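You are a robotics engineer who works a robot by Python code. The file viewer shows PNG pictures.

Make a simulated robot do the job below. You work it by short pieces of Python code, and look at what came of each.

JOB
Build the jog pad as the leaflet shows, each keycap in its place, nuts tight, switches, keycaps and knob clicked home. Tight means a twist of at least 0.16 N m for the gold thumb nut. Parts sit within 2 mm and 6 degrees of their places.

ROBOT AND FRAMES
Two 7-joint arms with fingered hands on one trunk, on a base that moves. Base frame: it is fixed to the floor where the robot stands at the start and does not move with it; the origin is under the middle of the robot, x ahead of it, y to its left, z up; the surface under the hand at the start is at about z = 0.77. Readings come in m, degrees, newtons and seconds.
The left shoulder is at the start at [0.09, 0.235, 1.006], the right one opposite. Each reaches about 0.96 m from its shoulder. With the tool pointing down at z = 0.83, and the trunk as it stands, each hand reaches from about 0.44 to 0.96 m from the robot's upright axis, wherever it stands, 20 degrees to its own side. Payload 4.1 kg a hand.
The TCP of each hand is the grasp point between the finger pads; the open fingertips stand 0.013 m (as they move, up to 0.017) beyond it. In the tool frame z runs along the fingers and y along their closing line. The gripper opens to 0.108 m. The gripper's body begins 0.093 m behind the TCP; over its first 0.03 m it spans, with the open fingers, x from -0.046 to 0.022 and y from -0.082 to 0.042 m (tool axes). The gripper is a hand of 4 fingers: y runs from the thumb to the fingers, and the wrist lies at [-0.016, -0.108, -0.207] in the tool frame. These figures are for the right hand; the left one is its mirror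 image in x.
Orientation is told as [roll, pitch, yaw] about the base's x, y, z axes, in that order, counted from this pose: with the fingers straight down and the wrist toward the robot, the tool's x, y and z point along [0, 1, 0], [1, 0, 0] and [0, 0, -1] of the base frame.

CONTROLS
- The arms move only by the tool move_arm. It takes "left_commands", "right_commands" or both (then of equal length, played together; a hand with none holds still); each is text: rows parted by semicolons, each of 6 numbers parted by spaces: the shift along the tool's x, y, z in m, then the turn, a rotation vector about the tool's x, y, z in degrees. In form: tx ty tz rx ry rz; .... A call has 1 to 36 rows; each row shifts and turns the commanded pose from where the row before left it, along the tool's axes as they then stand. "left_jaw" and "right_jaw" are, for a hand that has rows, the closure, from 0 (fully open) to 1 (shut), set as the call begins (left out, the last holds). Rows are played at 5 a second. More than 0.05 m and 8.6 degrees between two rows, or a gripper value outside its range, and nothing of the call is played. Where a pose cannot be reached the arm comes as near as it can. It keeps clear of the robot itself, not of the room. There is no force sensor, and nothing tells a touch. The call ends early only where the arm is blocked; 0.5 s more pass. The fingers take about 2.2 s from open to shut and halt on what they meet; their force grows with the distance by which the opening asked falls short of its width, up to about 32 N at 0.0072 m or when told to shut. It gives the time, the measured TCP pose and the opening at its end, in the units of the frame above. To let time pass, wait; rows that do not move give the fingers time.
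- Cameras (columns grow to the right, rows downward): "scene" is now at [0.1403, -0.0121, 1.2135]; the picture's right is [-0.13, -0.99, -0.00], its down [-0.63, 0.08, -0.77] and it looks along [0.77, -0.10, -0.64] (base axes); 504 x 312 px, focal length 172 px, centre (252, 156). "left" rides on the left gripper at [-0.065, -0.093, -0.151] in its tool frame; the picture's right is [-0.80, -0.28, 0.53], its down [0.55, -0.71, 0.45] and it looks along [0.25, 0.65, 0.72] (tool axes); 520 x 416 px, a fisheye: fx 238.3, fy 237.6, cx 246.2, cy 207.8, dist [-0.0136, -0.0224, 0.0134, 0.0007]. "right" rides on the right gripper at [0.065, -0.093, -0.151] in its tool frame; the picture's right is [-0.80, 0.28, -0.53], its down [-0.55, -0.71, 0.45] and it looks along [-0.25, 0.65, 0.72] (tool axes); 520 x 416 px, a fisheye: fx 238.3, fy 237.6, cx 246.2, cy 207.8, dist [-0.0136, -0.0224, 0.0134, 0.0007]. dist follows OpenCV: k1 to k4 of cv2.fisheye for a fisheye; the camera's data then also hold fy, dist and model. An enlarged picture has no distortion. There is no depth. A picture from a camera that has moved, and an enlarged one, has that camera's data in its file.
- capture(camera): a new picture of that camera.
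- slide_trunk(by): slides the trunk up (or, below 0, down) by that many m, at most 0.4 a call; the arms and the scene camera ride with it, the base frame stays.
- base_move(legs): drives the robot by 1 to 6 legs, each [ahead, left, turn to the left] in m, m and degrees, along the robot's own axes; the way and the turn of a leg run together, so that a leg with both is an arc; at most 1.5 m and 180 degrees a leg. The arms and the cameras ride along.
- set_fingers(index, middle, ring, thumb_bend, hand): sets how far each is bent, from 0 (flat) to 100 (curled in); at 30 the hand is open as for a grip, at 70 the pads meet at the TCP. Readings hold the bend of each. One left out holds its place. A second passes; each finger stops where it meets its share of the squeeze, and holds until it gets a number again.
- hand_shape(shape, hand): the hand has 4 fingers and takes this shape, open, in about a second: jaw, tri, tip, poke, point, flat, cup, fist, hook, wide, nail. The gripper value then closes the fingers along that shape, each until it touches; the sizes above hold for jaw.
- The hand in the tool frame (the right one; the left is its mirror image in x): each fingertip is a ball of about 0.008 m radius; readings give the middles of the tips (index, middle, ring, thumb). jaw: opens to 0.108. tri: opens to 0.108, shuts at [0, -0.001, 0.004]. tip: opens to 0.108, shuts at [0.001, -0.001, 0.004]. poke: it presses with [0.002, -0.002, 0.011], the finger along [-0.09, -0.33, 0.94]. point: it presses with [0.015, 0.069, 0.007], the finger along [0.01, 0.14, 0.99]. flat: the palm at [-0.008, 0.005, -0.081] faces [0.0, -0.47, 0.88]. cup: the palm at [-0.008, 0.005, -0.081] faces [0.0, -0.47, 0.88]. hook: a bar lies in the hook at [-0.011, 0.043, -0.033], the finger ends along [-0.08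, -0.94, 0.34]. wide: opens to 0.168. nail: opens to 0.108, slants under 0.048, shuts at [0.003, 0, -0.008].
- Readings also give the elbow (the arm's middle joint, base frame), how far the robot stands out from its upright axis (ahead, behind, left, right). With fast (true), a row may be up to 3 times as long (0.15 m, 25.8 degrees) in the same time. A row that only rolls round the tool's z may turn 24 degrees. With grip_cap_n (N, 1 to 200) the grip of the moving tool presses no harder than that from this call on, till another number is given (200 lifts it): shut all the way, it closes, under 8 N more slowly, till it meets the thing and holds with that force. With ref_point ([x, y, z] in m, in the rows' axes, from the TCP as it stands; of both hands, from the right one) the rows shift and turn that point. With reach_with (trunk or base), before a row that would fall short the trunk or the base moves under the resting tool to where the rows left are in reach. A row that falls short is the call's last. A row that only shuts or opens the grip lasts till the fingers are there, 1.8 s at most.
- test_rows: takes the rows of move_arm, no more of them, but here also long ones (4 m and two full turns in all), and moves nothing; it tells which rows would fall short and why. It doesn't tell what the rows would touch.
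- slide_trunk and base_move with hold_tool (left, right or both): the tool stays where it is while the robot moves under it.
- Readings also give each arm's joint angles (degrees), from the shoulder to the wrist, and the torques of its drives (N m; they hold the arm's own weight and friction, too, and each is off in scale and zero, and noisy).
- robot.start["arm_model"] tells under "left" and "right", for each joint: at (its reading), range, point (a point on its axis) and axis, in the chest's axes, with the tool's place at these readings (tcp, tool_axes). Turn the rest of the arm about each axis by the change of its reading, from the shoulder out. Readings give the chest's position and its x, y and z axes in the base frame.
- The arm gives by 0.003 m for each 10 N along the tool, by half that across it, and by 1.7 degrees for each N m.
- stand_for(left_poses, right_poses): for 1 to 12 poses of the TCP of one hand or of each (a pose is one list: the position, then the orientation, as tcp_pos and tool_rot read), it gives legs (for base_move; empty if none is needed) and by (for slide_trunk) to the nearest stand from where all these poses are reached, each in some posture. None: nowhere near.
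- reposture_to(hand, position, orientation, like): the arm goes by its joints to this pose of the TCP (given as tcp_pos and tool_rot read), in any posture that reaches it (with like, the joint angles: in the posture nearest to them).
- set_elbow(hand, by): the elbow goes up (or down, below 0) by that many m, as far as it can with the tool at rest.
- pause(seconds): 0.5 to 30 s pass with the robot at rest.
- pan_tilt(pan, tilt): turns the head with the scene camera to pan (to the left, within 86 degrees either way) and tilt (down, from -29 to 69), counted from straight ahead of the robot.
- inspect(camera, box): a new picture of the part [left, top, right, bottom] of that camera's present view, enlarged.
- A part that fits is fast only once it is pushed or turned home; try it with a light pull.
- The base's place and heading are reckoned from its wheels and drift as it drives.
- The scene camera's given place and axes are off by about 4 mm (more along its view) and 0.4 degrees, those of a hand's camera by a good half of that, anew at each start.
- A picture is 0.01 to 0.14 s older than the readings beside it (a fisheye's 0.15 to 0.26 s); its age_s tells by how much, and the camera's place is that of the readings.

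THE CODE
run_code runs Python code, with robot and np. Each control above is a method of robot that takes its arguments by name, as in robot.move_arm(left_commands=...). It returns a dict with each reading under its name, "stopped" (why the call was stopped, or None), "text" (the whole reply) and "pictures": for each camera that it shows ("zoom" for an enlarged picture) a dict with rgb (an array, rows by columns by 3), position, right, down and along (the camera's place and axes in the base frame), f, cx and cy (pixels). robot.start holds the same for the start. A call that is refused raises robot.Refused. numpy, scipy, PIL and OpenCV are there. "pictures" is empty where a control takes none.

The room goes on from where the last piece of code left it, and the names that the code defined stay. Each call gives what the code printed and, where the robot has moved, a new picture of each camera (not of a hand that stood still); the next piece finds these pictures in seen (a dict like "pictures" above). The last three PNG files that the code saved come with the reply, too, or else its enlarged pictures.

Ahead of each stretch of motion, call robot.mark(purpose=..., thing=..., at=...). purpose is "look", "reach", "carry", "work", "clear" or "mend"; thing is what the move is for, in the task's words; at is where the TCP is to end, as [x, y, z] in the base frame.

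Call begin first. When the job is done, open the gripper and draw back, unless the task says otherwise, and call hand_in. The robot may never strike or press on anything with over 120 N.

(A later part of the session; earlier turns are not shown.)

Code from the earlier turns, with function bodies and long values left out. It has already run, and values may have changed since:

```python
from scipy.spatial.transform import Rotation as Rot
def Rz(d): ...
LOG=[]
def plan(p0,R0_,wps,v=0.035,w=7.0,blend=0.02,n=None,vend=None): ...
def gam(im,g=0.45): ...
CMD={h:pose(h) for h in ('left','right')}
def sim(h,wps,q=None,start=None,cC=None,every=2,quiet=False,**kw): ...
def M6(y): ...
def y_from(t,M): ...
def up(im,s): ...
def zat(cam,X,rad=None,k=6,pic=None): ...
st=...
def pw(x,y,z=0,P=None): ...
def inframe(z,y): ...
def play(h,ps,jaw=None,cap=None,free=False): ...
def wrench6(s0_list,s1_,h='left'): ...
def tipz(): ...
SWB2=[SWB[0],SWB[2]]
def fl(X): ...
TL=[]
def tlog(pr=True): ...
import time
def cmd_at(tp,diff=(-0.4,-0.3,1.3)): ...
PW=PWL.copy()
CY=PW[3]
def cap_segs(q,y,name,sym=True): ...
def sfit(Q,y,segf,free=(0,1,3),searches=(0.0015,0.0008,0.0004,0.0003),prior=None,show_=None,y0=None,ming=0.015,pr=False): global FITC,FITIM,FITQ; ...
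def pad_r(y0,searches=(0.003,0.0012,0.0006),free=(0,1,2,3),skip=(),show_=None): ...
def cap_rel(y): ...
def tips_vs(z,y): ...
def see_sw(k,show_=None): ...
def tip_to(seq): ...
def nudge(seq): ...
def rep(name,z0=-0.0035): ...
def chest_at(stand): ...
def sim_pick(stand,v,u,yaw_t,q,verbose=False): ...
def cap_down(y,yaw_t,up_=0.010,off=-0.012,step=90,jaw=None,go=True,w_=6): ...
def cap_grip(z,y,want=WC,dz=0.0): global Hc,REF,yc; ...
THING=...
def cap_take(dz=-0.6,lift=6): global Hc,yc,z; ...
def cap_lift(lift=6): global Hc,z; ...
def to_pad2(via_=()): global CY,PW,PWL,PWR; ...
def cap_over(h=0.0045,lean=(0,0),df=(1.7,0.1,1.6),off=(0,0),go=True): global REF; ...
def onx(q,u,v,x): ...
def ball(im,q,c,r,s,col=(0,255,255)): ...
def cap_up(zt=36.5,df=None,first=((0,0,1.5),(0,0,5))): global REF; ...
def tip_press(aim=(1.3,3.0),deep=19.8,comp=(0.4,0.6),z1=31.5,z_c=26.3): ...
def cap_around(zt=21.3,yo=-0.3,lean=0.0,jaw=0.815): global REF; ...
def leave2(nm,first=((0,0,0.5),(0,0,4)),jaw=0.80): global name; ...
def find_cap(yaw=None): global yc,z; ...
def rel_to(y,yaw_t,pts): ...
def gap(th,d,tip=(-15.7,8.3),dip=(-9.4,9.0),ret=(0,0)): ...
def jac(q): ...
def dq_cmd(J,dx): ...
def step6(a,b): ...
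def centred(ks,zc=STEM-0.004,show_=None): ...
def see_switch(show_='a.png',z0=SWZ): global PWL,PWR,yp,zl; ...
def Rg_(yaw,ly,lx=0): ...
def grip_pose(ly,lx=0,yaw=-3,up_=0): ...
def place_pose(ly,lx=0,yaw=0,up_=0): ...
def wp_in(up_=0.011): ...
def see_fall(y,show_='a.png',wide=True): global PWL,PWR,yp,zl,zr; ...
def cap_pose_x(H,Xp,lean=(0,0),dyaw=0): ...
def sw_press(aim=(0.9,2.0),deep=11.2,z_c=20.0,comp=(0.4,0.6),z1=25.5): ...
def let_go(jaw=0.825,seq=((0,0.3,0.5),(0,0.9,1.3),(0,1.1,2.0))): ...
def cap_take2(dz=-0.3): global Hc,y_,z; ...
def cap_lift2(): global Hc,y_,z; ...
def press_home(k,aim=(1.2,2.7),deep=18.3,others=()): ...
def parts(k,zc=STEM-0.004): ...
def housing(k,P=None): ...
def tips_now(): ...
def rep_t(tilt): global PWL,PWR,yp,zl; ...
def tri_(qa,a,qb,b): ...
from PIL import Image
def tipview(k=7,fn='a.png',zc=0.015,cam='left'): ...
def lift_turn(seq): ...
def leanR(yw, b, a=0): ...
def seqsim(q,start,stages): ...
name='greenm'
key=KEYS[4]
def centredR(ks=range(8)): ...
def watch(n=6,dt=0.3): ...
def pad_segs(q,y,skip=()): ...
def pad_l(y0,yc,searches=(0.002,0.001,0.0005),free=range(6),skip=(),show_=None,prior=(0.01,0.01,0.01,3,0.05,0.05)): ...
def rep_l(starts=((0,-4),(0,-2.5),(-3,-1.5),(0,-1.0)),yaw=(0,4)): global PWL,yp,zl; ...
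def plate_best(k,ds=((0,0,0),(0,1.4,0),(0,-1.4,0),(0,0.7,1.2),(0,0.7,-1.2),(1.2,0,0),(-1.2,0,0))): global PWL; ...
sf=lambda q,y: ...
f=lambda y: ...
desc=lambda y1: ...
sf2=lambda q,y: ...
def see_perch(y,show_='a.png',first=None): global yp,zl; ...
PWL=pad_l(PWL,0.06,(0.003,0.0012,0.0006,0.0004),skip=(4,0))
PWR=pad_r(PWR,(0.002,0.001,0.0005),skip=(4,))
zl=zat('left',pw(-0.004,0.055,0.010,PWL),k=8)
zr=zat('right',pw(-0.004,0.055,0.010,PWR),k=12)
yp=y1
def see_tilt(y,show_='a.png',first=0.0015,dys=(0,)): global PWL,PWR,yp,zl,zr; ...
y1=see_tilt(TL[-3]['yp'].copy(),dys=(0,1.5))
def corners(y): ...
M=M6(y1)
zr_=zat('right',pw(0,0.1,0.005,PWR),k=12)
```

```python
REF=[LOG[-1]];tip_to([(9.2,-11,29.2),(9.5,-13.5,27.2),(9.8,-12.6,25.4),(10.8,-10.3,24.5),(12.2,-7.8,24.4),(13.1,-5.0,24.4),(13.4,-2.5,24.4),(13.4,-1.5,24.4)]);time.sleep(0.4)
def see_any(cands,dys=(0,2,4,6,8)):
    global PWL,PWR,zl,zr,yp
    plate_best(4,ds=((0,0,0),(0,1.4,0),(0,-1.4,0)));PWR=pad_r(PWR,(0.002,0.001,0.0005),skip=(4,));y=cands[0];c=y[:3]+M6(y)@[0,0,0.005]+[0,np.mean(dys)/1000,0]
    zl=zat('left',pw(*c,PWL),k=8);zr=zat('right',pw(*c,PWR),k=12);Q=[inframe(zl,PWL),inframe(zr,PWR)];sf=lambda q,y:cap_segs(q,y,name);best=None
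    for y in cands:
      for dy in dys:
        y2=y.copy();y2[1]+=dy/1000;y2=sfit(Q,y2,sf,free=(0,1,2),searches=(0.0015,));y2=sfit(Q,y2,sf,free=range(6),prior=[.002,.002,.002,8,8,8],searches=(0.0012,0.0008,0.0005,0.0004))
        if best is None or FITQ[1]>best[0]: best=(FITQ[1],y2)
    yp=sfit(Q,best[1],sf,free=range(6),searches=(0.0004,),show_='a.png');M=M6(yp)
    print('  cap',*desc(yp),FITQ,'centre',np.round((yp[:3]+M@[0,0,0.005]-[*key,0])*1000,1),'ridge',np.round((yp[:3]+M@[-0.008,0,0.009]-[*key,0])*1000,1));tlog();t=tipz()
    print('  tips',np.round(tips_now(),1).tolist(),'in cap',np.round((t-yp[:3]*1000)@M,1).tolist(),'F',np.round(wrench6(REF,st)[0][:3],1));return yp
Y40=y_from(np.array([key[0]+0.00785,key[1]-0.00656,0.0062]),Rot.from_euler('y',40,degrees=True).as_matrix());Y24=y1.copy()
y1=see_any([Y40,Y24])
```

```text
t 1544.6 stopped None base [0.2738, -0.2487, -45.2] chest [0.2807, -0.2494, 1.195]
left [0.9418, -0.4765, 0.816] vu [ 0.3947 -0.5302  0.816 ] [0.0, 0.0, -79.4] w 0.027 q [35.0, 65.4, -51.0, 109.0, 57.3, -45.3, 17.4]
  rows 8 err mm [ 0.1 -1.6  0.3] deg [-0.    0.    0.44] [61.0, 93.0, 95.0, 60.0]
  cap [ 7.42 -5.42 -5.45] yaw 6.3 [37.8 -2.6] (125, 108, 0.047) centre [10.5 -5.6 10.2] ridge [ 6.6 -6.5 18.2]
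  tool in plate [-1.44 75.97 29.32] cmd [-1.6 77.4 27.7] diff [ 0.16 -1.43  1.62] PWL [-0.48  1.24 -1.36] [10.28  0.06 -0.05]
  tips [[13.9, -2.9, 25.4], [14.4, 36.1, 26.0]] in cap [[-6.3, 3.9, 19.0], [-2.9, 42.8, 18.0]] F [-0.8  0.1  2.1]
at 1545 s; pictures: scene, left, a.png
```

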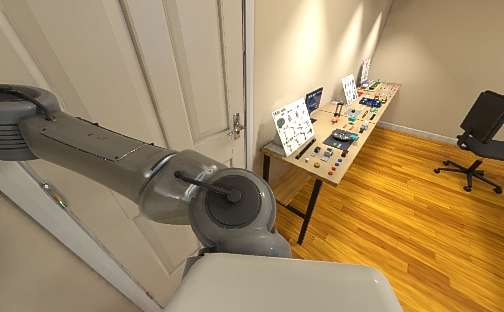

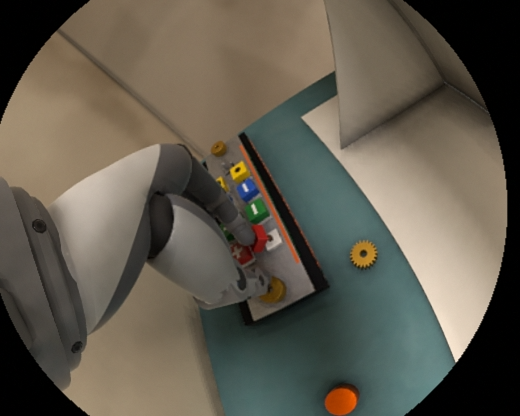

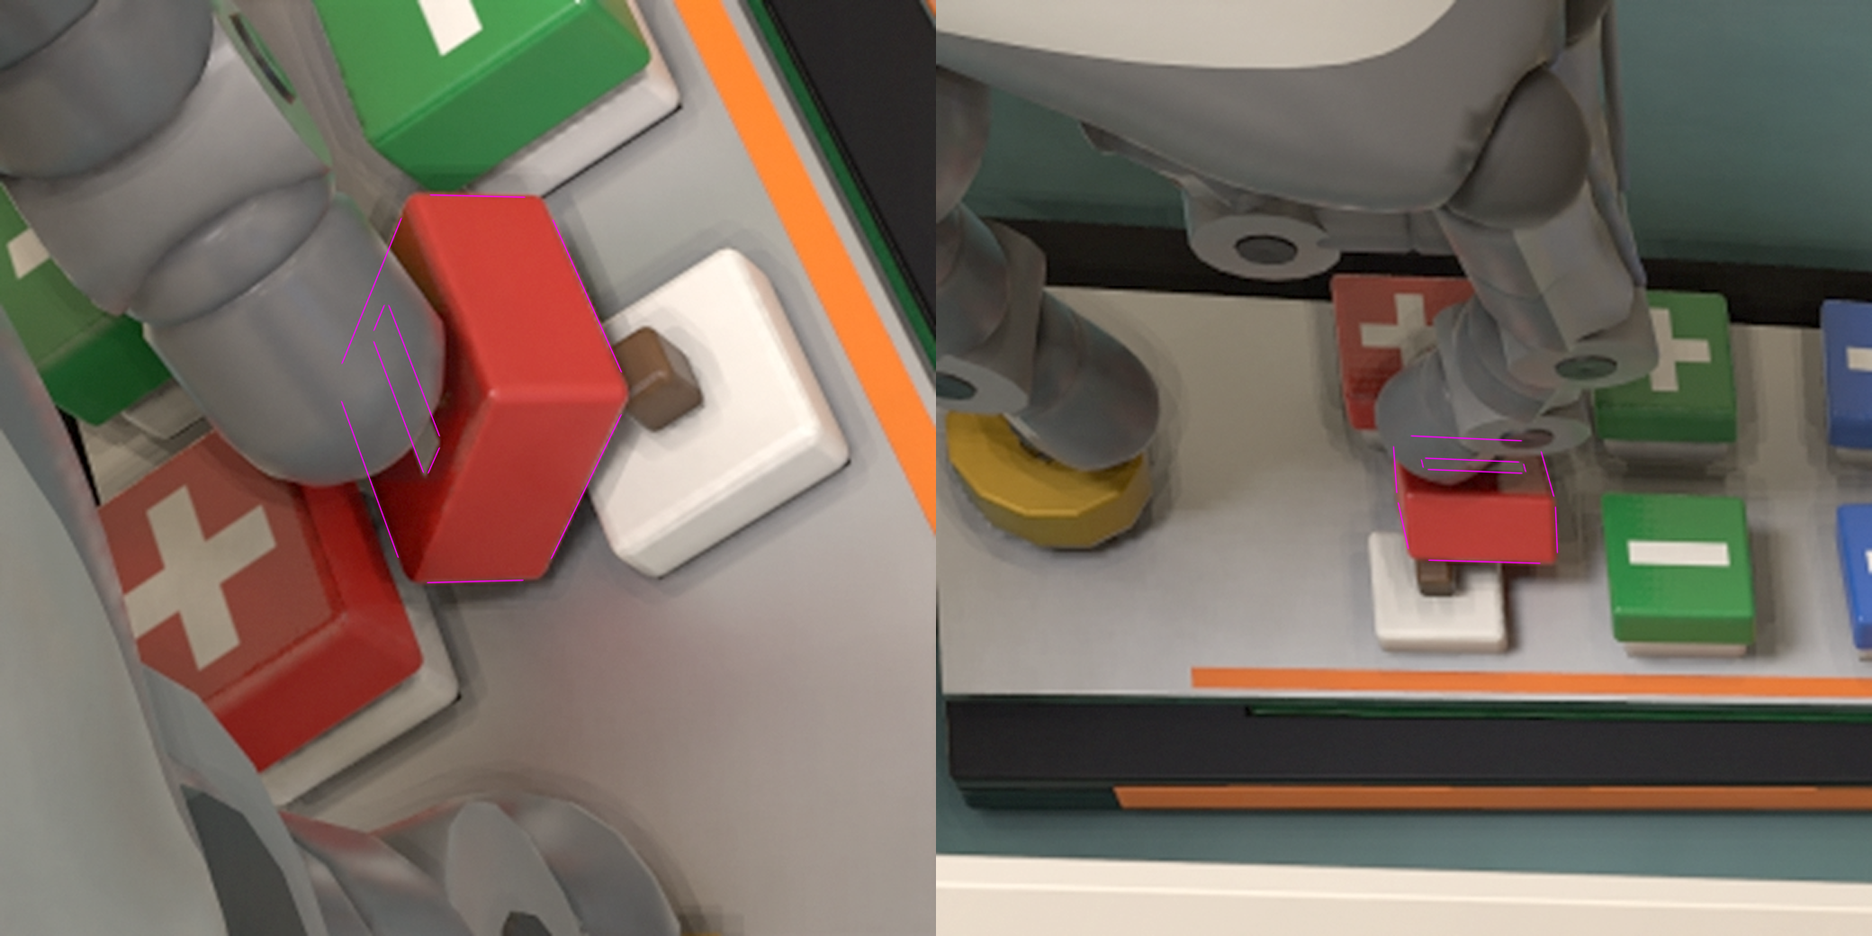

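```python
nudge([(0,1.2,0),(0,2.7,-0.1),(0,4.0,-0.1)]);time.sleep(0.4);y1=see_any([y1],dys=(0,1.5,3,4.5))
```

```text
t 1545.6 stopped None base [0.2738, -0.2487, -45.2] chest [0.2807, -0.2493, 1.195]
left [0.9412, -0.4719, 0.8169] vu [ 0.3947 -0.5256  0.8169] [0.0, -0.2, -79.5] w 0.0242 q [34.6, 65.8, -50.9, 109.4, 57.3, -45.1, 17.4]
  rows 3 err mm [ 0.2 -0.9  1.3] deg [-0.2  -0.04  0.34] [59.0, 93.0, 95.0, 60.0]
  cap [ 6.27 -5.65 -5.08] yaw 0.6 [45.  -0.4] (112, 100, 0.046) centre [ 9.8 -5.7 10.2] ridge [ 7.  -5.8 18.6]
  tool in plate [-1.11 80.03 29.76] cmd [-1.6 81.4 27.6] diff [ 0.49 -1.37  2.16] PWL [-0.21  0.8  -2.3 ] [10.33  0.02 -0.04]
  tips [[13.7, 0.3, 24.9], [14.8, 40.1, 26.4]] in cap [[-7.6, 6.1, 18.1], [-7.6, 46.0, 19.7]] F [-1.4 -0.9  3. ]
at 1553 s; pictures: scene, left, a.png
```

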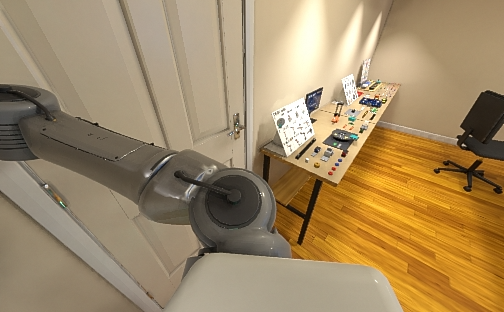

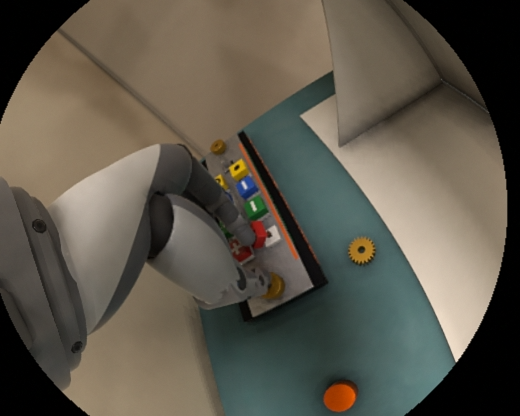

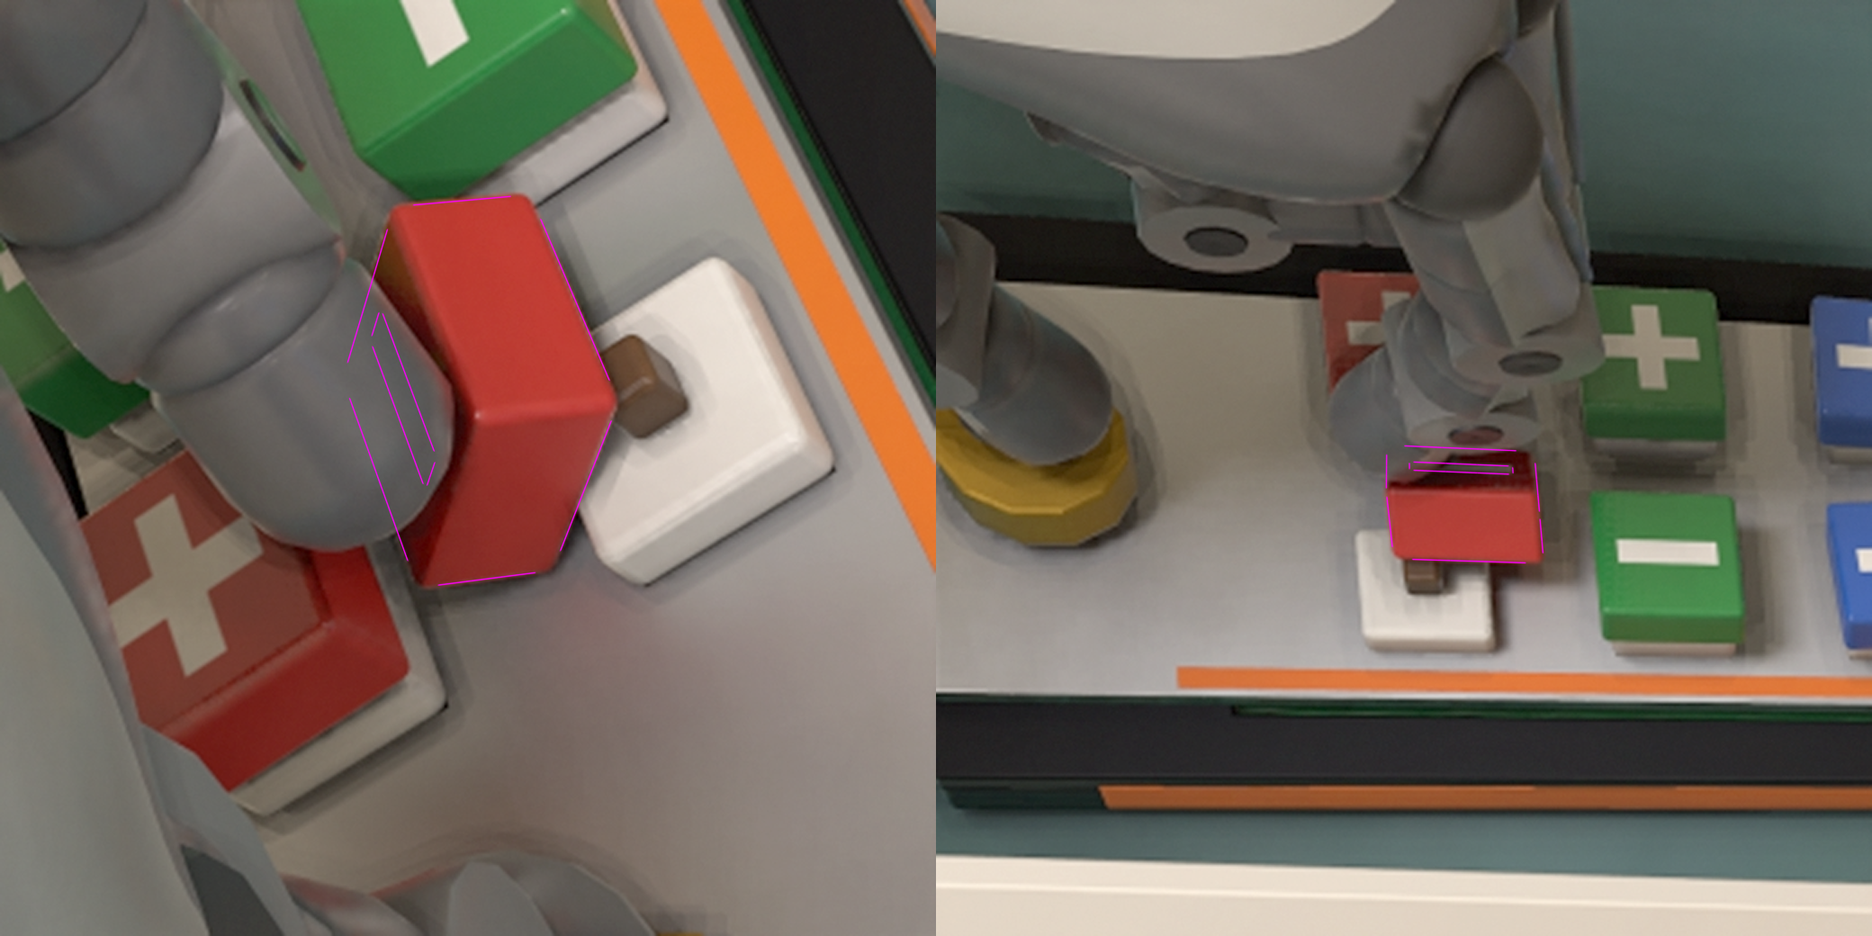

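```python
zl=zat('left',pw(*key,0.012,PWL),k=5);zr=zat('right',pw(*key,0.012,PWR),k=7)
Image.fromarray(up(gam(zl['rgb'],0.6),2)).save('a.png');Image.fromarray(up(gam(zr['rgb'],0.6),2)).save('b.png')
r=robot.capture(camera='left');Image.fromarray(up(r['pictures']['left']['rgb'],2)).save('c.png')
corners(y1);print(np.round(tips_now(),1), st['text'] if 'text' in st else '')
```

```text
bot x-1 [[1.2, -13.7, 12.8], [1.2, 2.3, 13.0]]
bot x+1 [[12.6, -13.6, 1.5], [12.6, 2.4, 1.7]]
top x-1 [[7.0, -13.8, 18.6], [7.0, 2.2, 18.7]]
top x+1 [[18.3, -13.7, 7.2], [18.3, 2.3, 7.4]]
[[13.7  0.3 24.9]
 [14.8 40.1 26.4]] clock: 1545.6
left_tcp_pos: [0.9412, -0.4719, 0.8169]
left_tool_rot: [0.0, -0.2, -79.5]
left_width: 0.0242
left_shape: tip
left_bend: [59.0, 93.0, 95.0, 60.0]
left_fingertips: [[-0.0003, 0.0197, 0.0049], [0.0102, -0.0036, -0.0504], [0.0275, -0.0071, -0.06], [0.001, -0.0201, 0.0034]]
left_joint angles: [34.6, 65.8, -50.9, 109.4, 57.3, -45.1, 17.4]
left_joint torques: [16.81, 11.72, 7.16, 4.06, -0.27, 0.67, 0.11]
left_elbow: [0.8499, -0.0323, 1.075]
right_tcp_pos: [0.7146, -0.6284, 1.115]
right_tool_rot: [1.1, 18.7, -28.1]
right_width: 0.071
right_shape: jaw
right_bend: [43.0, 44.0, 43.0, 44.0]
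right_fingertips: [[0.0091, 0.0445, 0.0038], [-0.0097, 0.0432, 0.0041], [-0.0282, 0.0441, 0.0006], [-0.0043, -0.0436, 0.0029]]
right_joint angles: [97.0, 38.1, -69.1, 107.7, 86.4, -86.6, 73.9]
right_joint torques: [22.59, 6.59, 8.86, -2.47, -1.2, 0.13, 0.11]
right_elbow: [0.3725, -0.7973, 1.3063]
left joints allow a turn about the tool's z of: [180.0, -100.0]
trunk travel left (down, up): [-0.703, 0.237]
robot x, y, heading: [0.2738, -0.2487, -45.2]
stands out: [0.687, 0.289, 0.639, 0.375]
chest position: [0.2807, -0.2493, 1.195]
chest axes: [[0.706, -0.7082, -0.0041], [0.7082, 0.706, -0.0015], [0.004, -0.0019, 1.0]]
head pan, tilt: [-86.0, 35.1]
at 1553 s; pictures: a.png, b.png, c.png
```

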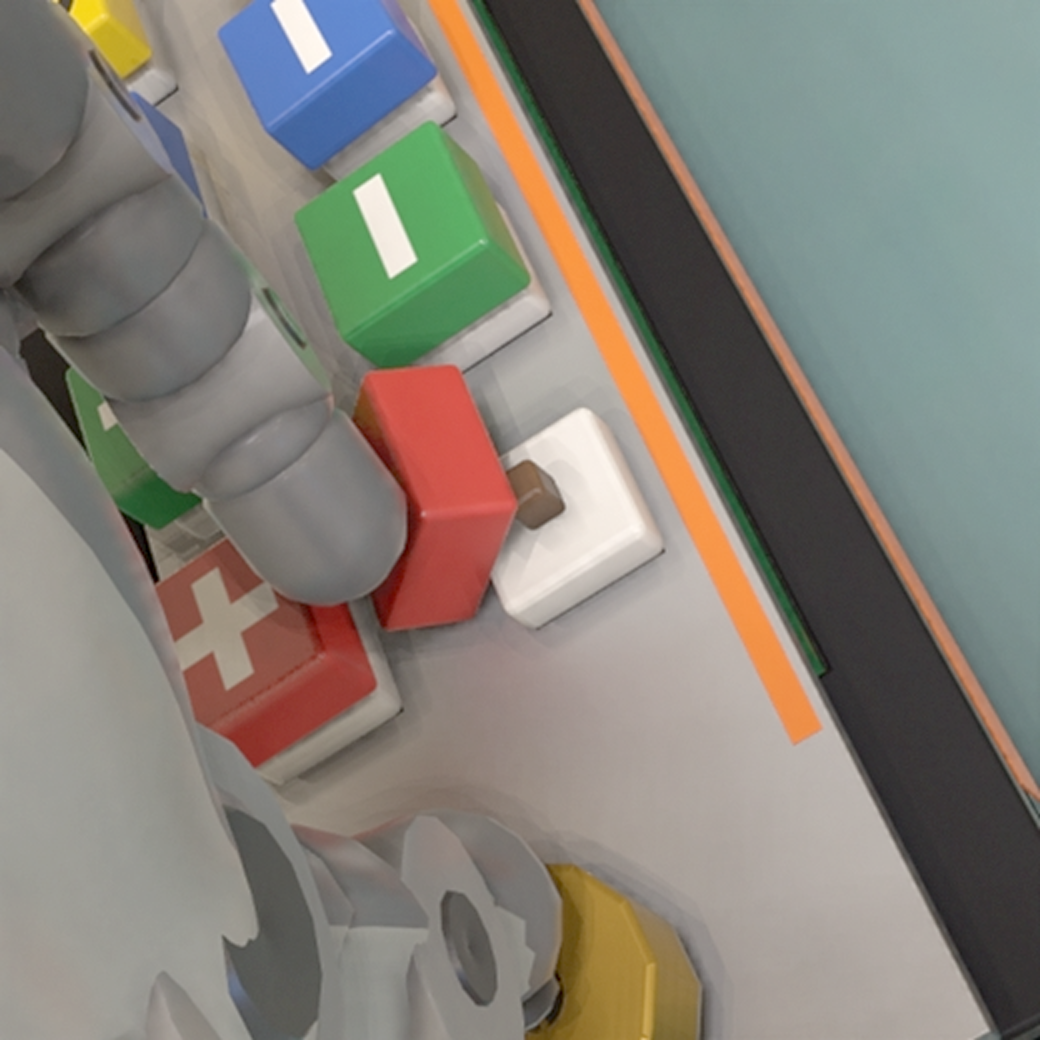

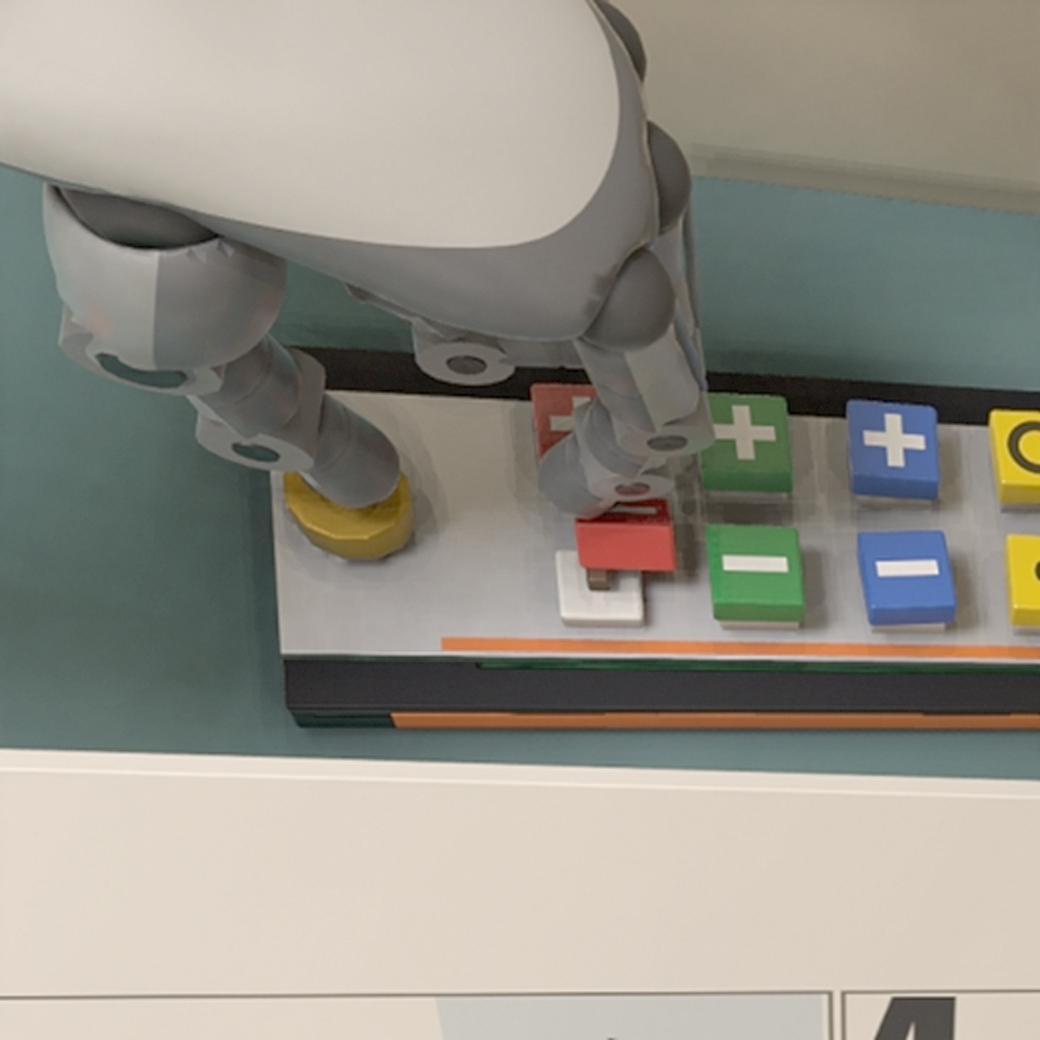

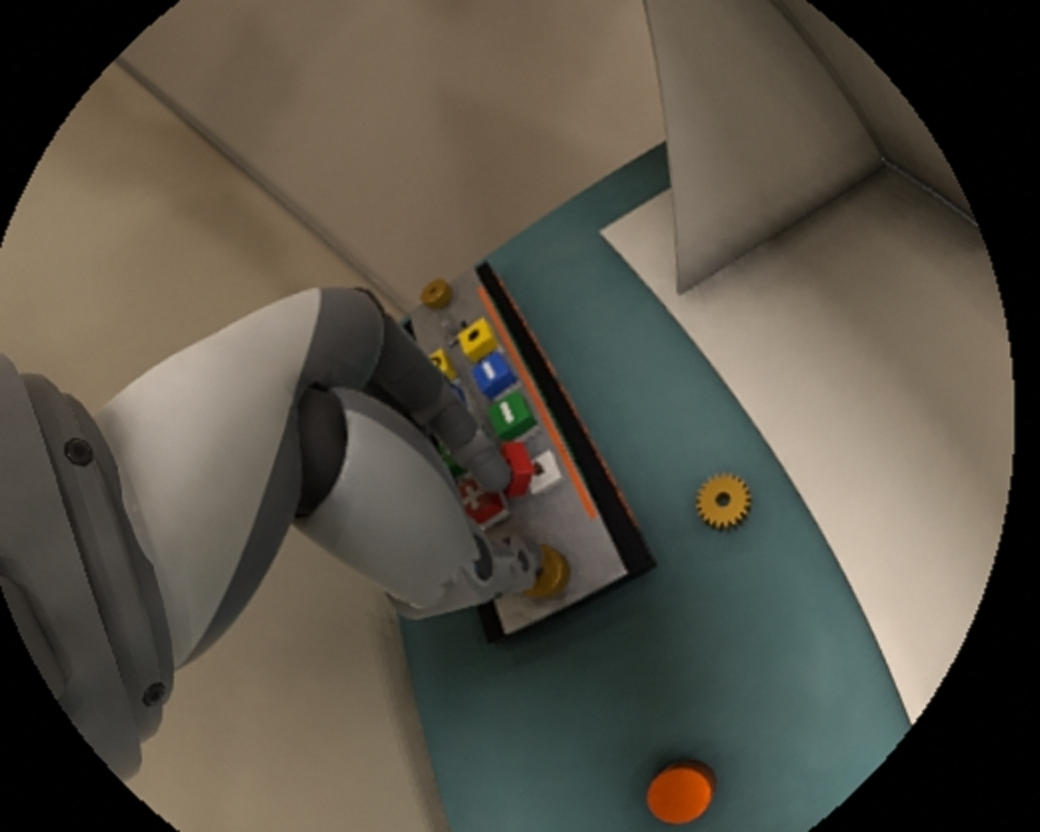

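```python
print(CMD['left'][0], st['left_tcp_pos'], np.round(Rz(CY).T@(np.array(st['left_tcp_pos'])-CMD['left'][0])*1000,1))
```

```text
[ 0.941  -0.471   0.8156] [0.9412, -0.4719, 0.8169] [ 0.1 -0.9  1.3]
at 1553 s; pictures: none, as the robot has not moved
```

```python
zl=zat('left',pw(*key,0.012,PWL),k=8);yp=y1.copy();tlog()
Mm=Rz(CY);K=np.r_[key,0]*1000
def pose_by_tip(R,tip,target,df):
    Rp=Mm.T@R;tp=K+np.array(target,float)-Rp@np.array(tip,float);return cmd_at(tp,np.array(df,float)),R
TI=np.array([-0.3,18.3,4.9]);TT=np.array([1.0,-18.7,3.4])
for ly in (20,22,25,28):
    R=Rg_(-90,ly,0);Rp=Mm.T@R;print(ly,'thumb - index',np.round(Rp@(TT-TI),1),'axis z',np.round(Rp[:,2],2))
    df=np.array([0,-1.5,0.7]);pg,Rg=pose_by_tip(R,TI,(7,-21.3,31),df);p0,R0=CMD['left']
    sim('left',[(p0+[0,0,0.006],R0),(pg,Rg),(pg-[0,0,0.005],Rg)],v=0.02,w=5,blend=0.005,quiet=True)
print(robot.start['arm_model']['left'] if False else [j['range'] for j in robot.start['arm_model']['left']['joints']] if 'joints' in robot.start['arm_model']['left'] else robot.start['arm_model']['left'].keys())
```

```text
tool in plate [-1.11 80.03 29.76] cmd [-1.6 81.4 27.6] diff [ 0.49 -1.37  2.16] PWL [-0.21  0.8  -2.3 ] [10.33  0.02 -0.04]
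20 thumb - index [  1.3  35.4 -11. ] axis z [ 0.   -0.34 -0.94]
rows 7 worst (0.058, 'back', 1, 0) end [ 22  62 -43 109  44 -25  19] 
22 thumb - index [  1.3  35.  -12.1] axis z [ 0.   -0.37 -0.93]
rows 7 worst (0.058, 'back', 1, 0) end [ 21  61 -43 108  43 -23  18] 
25 thumb - index [  1.3  34.4 -13.8] axis z [ 0.   -0.41 -0.91]
rows 8 worst (0.058, 'back', 1, 0) end [ 19  60 -41 108  41 -20  18] 
28 thumb - index [  1.3  33.7 -15.4] axis z [-0.   -0.45 -0.89]
rows 8 worst (0.058, 'back', 1, 0) end [ 17  60 -40 107  40 -17  17] 
dict_keys(['at', 'range', 'point', 'axis', 'slides', 'tcp', 'tool_axes'])
at 1553 s; pictures: 9336_zoom.png
```

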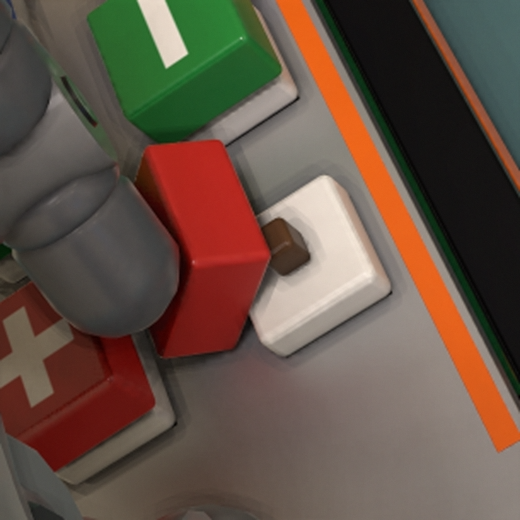

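```python
Rq=Rg_(-90,25,0);df=np.array([0.3,-1.4,1.0]);pg,_=pose_by_tip(Rq,TI,(7,-21.3,31.5),df);p0,R0=CMD['left']
robot.mark(purpose='mend',thing=THING[name],at=fl(pg-[0,0,0.005]))
wp=[(p0+[0,0,0.008],R0),(pg+[0,0,0.002],Rq),(pg,Rq)]
ps=plan(p0,R0,wp,v=0.008,w=5,blend=0.004)
for p,R in ps:
    tp=Mm.T@(p-PW[:3])*1000+df-K;Rp=Mm.T@R;print(np.round(tp+Rp@TI,1),np.round(tp+Rp@TT,1))
play('left',ps,jaw=0.795,cap=5);REF=[LOG[-1]];time.sleep(0.4);y1=see_tilt(y1)
```

```text
[13.4  1.7 26.8] [14.7 38.7 28.3]
[13.   0.1 31.4] [14.3 37.1 32.1]
[11.8 -4.4 32.1] [13.1 32.6 29.7]
[10.5 -9.  32.5] [11.8 27.6 27. ]
[  9.3 -13.5  32.9] [10.6 22.5 24.3]
[  8.  -17.9  33.2] [ 9.3 17.3 21.7]
[  7.3 -20.4  33. ] [ 8.6 14.1 19.5]
[  7.  -21.3  31.5] [ 8.3 13.1 17.7]
t 1555.2 stopped None base [0.2738, -0.2487, -45.2] chest [0.2805, -0.2493, 1.195]
left [0.9393, -0.4947, 0.8152] vu [ 0.3898 -0.5479  0.8152] [0.2, -24.1, -79.6] w 0.023 q [18.5, 60.5, -40.2, 108.2, 41.8, -21.0, 17.5]
  rows 8 err mm [ 0.6 -0.3 -0.3] deg [ 0.14 -0.16  0.32] [62.0, 93.0, 95.0, 62.0]
  cap [ 7.68 -4.5  -5.37] yaw 3.4 [41.  -0.3] (136, 124, 0.04) centre [11.  -4.5 10.1] ridge [ 7.6 -4.9 18.4]
  tool in plate [-7.49 57.8  29.75] cmd [-8.   58.8  27.46] diff [ 0.51 -1.    2.29] PWL [-0.25  0.62 -2.75] [10.74 -0.1  -0.23]
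  tips [[8.1, -20.0, 33.9], [8.5, 14.8, 18.6]] in cap [[-18.4, -14.6, 21.2], [-6.5, 19.7, 9.7]] F [0. 0. 0.]
at 1555 s; pictures: scene, left, a.png
```

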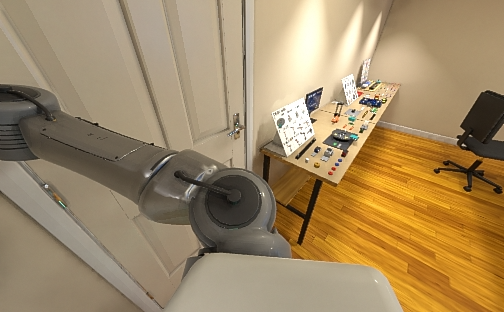

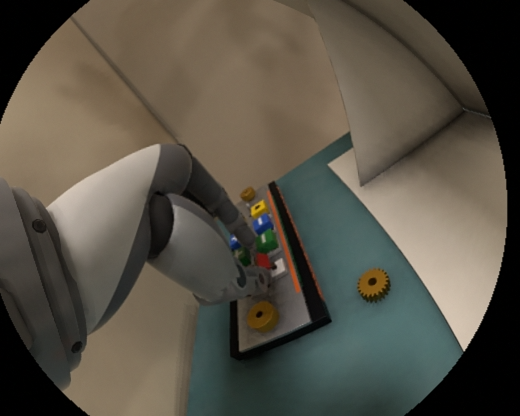

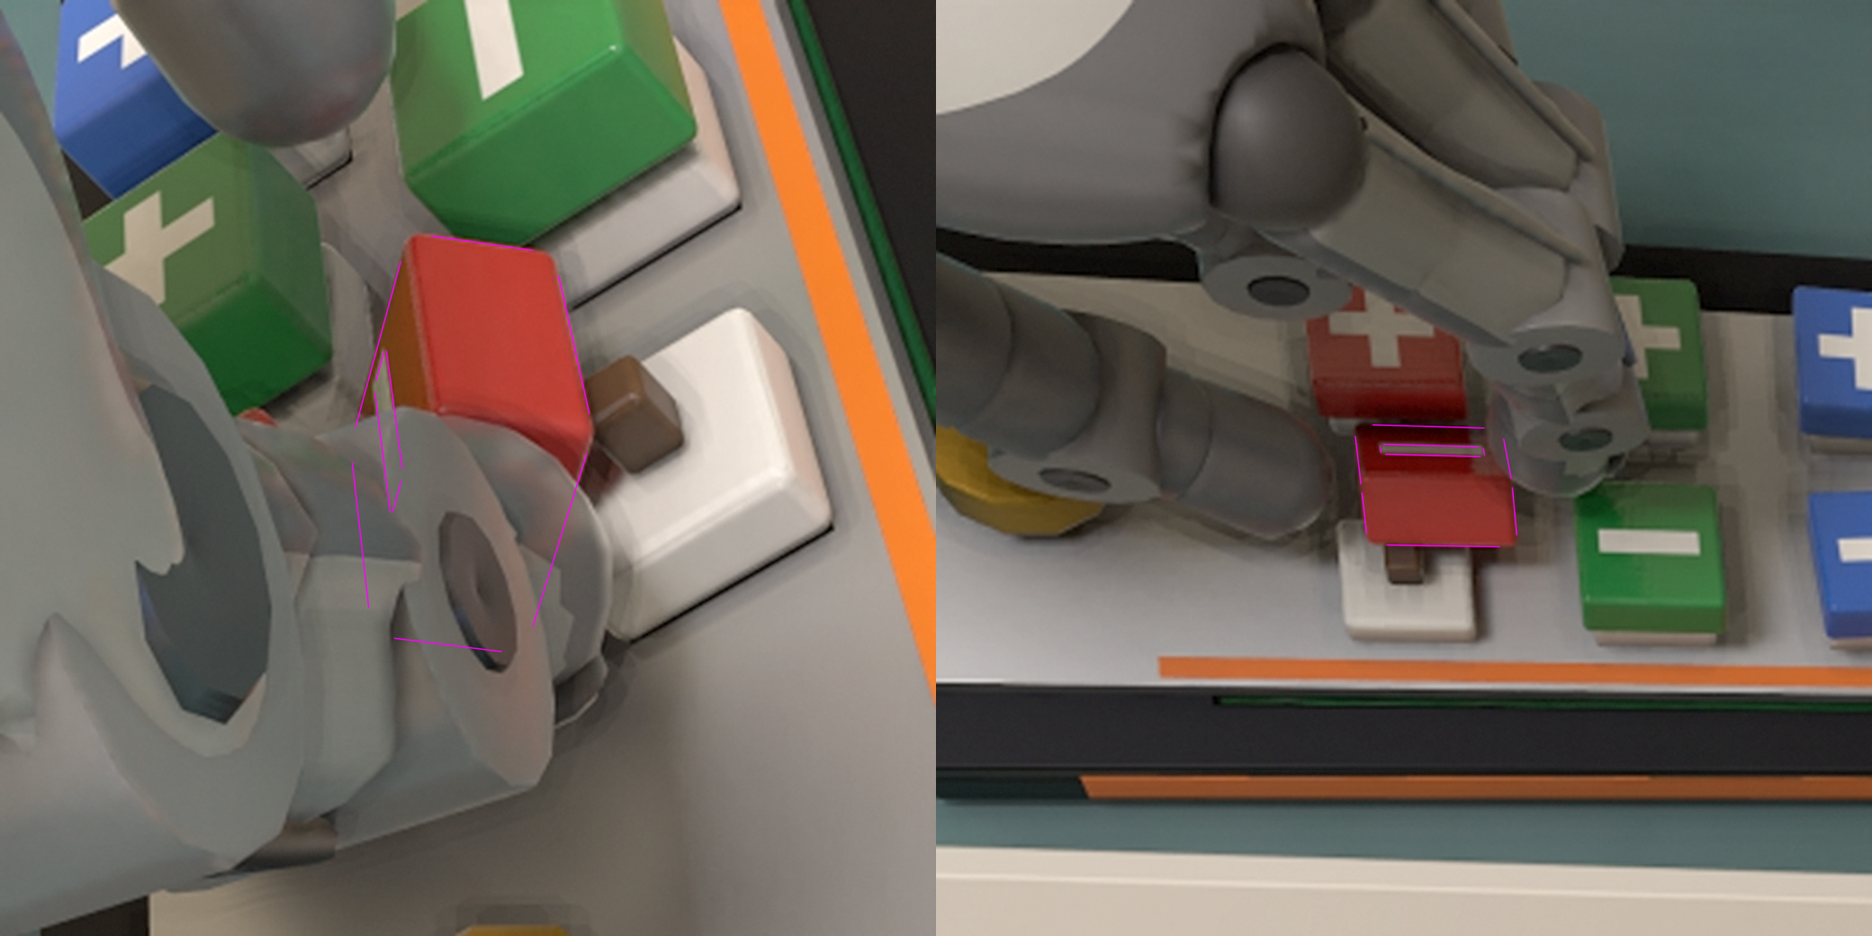

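```python
tip_to([(8,-20.6,31),(8,-20.8,28.3),(8,-20.8,27.0),(8,-20.8,26.7)]);time.sleep(0.4);y1=see_tilt(y1)
```

```text
t 1556.2 stopped None base [0.2738, -0.2487, -45.2] chest [0.2804, -0.2492, 1.195]
left [0.94, -0.4952, 0.8081] vu [ 0.3904 -0.5485  0.8081] [0.2, -24.1, -79.6] w 0.0229 q [18.2, 59.8, -40.4, 107.5, 41.5, -20.5, 17.2]
  rows 4 err mm [ 1.3 -0.  -0.2] deg [ 0.14 -0.16  0.32] [62.0, 93.0, 95.0, 62.0]
  cap [ 7.73 -4.59 -5.4 ] yaw 3.2 [40.7 -0.1] (150, 127, 0.042) centre [11.  -4.6 10.1] ridge [ 7.5 -4.9 18.3]
  tool in plate [-7.87 56.65 21.77] cmd [-8.1  58.   20.26] diff [ 0.23 -1.35  1.51] PWL [-0.15  1.27 -1.8 ] [10.29  0.16 -0.02]
  tips [[7.8, -21.2, 26.0], [8.1, 13.6, 10.5]] in cap [[-13.5, -16.0, 15.0], [-1.7, 18.3, 3.4]] F [-0.2  0.7  1.7]
at 1556 s; pictures: scene, left, a.png
```

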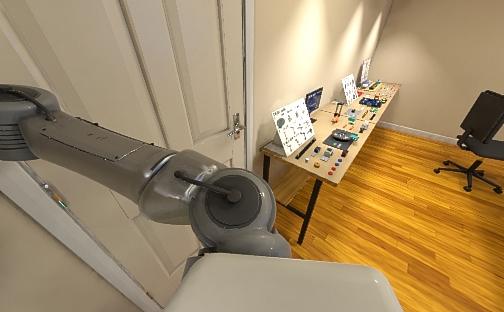

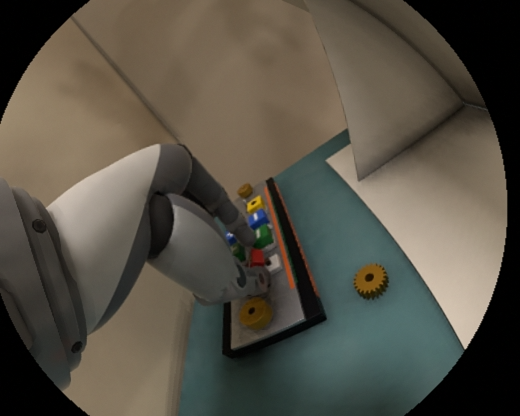

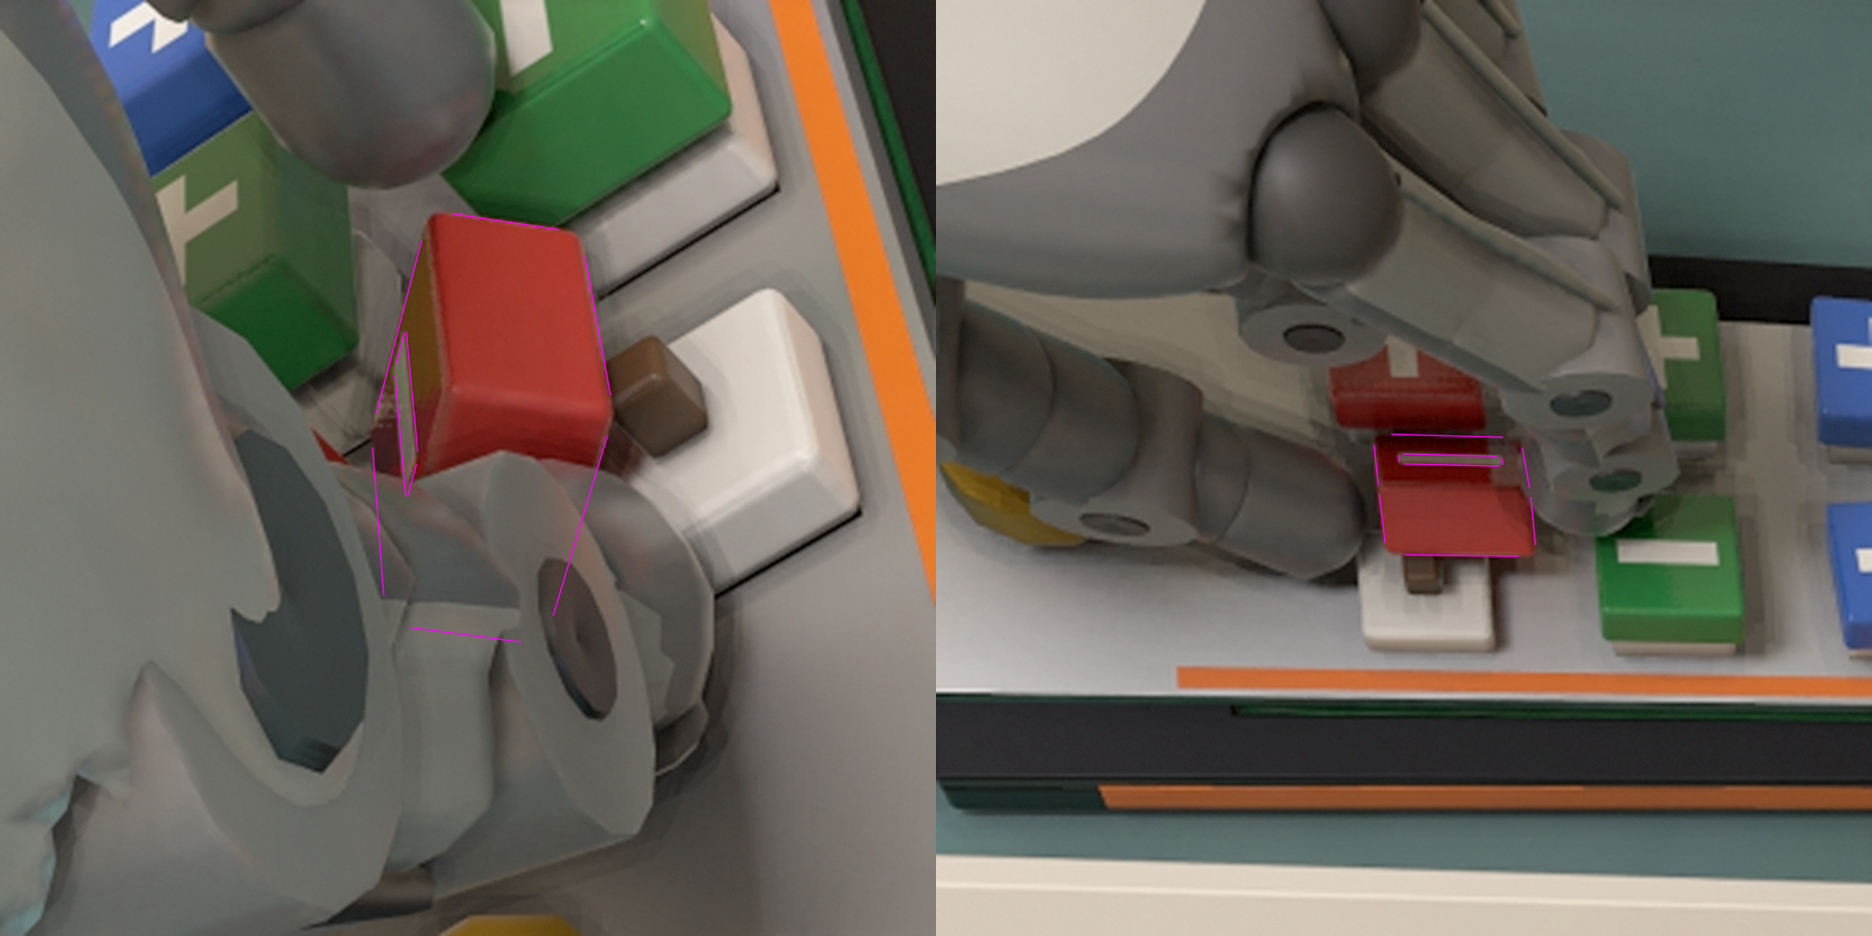

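```python
p0,R0=CMD['left'];play('left',[(p0+Mm@np.array([0.4,0.7,0.5])/1000,R0)]*5,jaw=1.0,cap=4);time.sleep(0.4);y1=see_tilt(y1);print(st['left_fingertips'])
```

```text
t 1558.2 stopped None base [0.2738, -0.2487, -45.2] chest [0.2788, -0.2489, 1.1962]
left [0.9381, -0.4951, 0.81] vu [ 0.3885 -0.5482  0.81  ] [0.2, -24.2, -79.6] w 0.0099 q [18.2, 60.0, -40.4, 107.6, 41.6, -20.5, 17.2]
  rows 5 err mm [-0.9 -0.7  1.2] deg [ 0.05 -0.18  0.32] [70.0, 98.0, 100.0, 64.0]
  cap [ 8.04 -5.35 -4.86] yaw 2.8 [49.   6.6] (82, 60, 0.059) centre [11.8 -4.8 10.1] ridge [ 9.7 -4.6 18.7]
  tool in plate [-7.75 57.03 23.46] cmd [-7.7  58.7  20.76] diff [-0.05 -1.67  2.7 ] PWL [-1.54  1.7  -0.19] [10.26  0.05 -0.04]
  tips [[5.3, -12.2, 23.2], [6.9, 9.8, 15.8]] in cap [[-14.5, -7.3, 7.7], [-7.1, 14.7, 6.7]] F [ 0.8 -0.6  3.7]
[[-0.002, 0.0083, 0.004], [0.0087, -0.0031, -0.0594], [0.0271, -0.0059, -0.0681], [-0.0003, -0.0148, 0.0018]]
at 1558 s; pictures: scene, left, a.png
```

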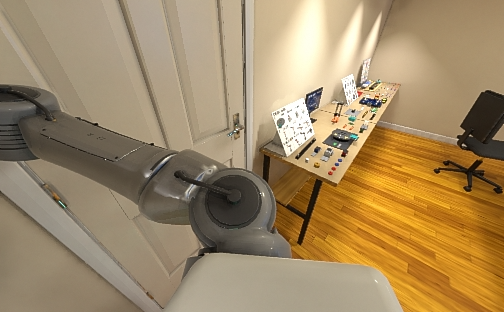

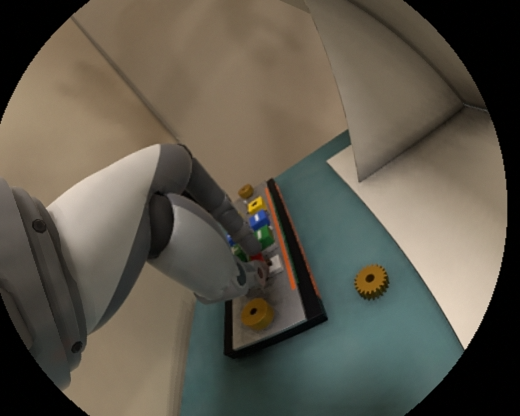

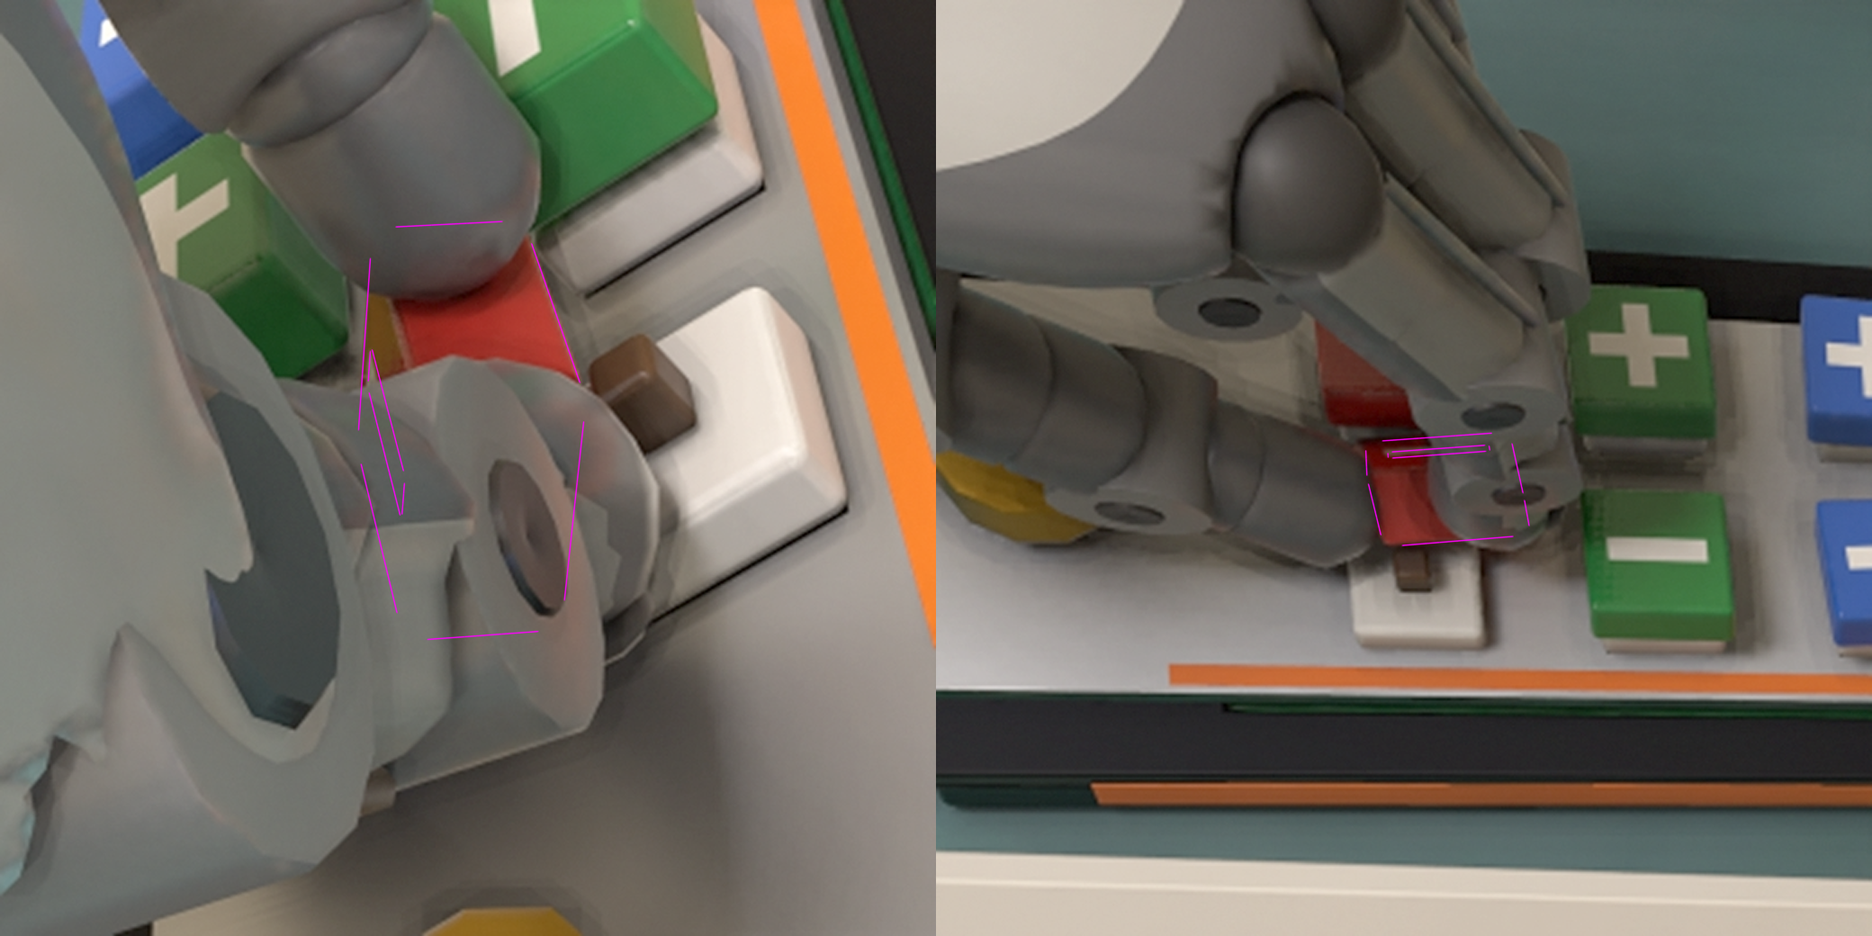

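```python
zl=zat('left',pw(key[0]+0.008,key[1]-0.003,0.014,PWL),k=8);zr=zat('right',pw(key[0]+0.008,key[1]-0.003,0.014,PWR),k=14)
Image.fromarray(up(gam(zl['rgb'],0.6),2)).save('a.png');Image.fromarray(up(gam(zr['rgb'],0.6),2)).save('b.png')
watch(4)
```

```text
px per mm 3.8 [[(0, 0), (0, 0), (0, 0), (0, 0)], [(0, 0), (0, 0), (0, 0), (0, 0)]]
at 1558 s; pictures: a.png, b.png
```

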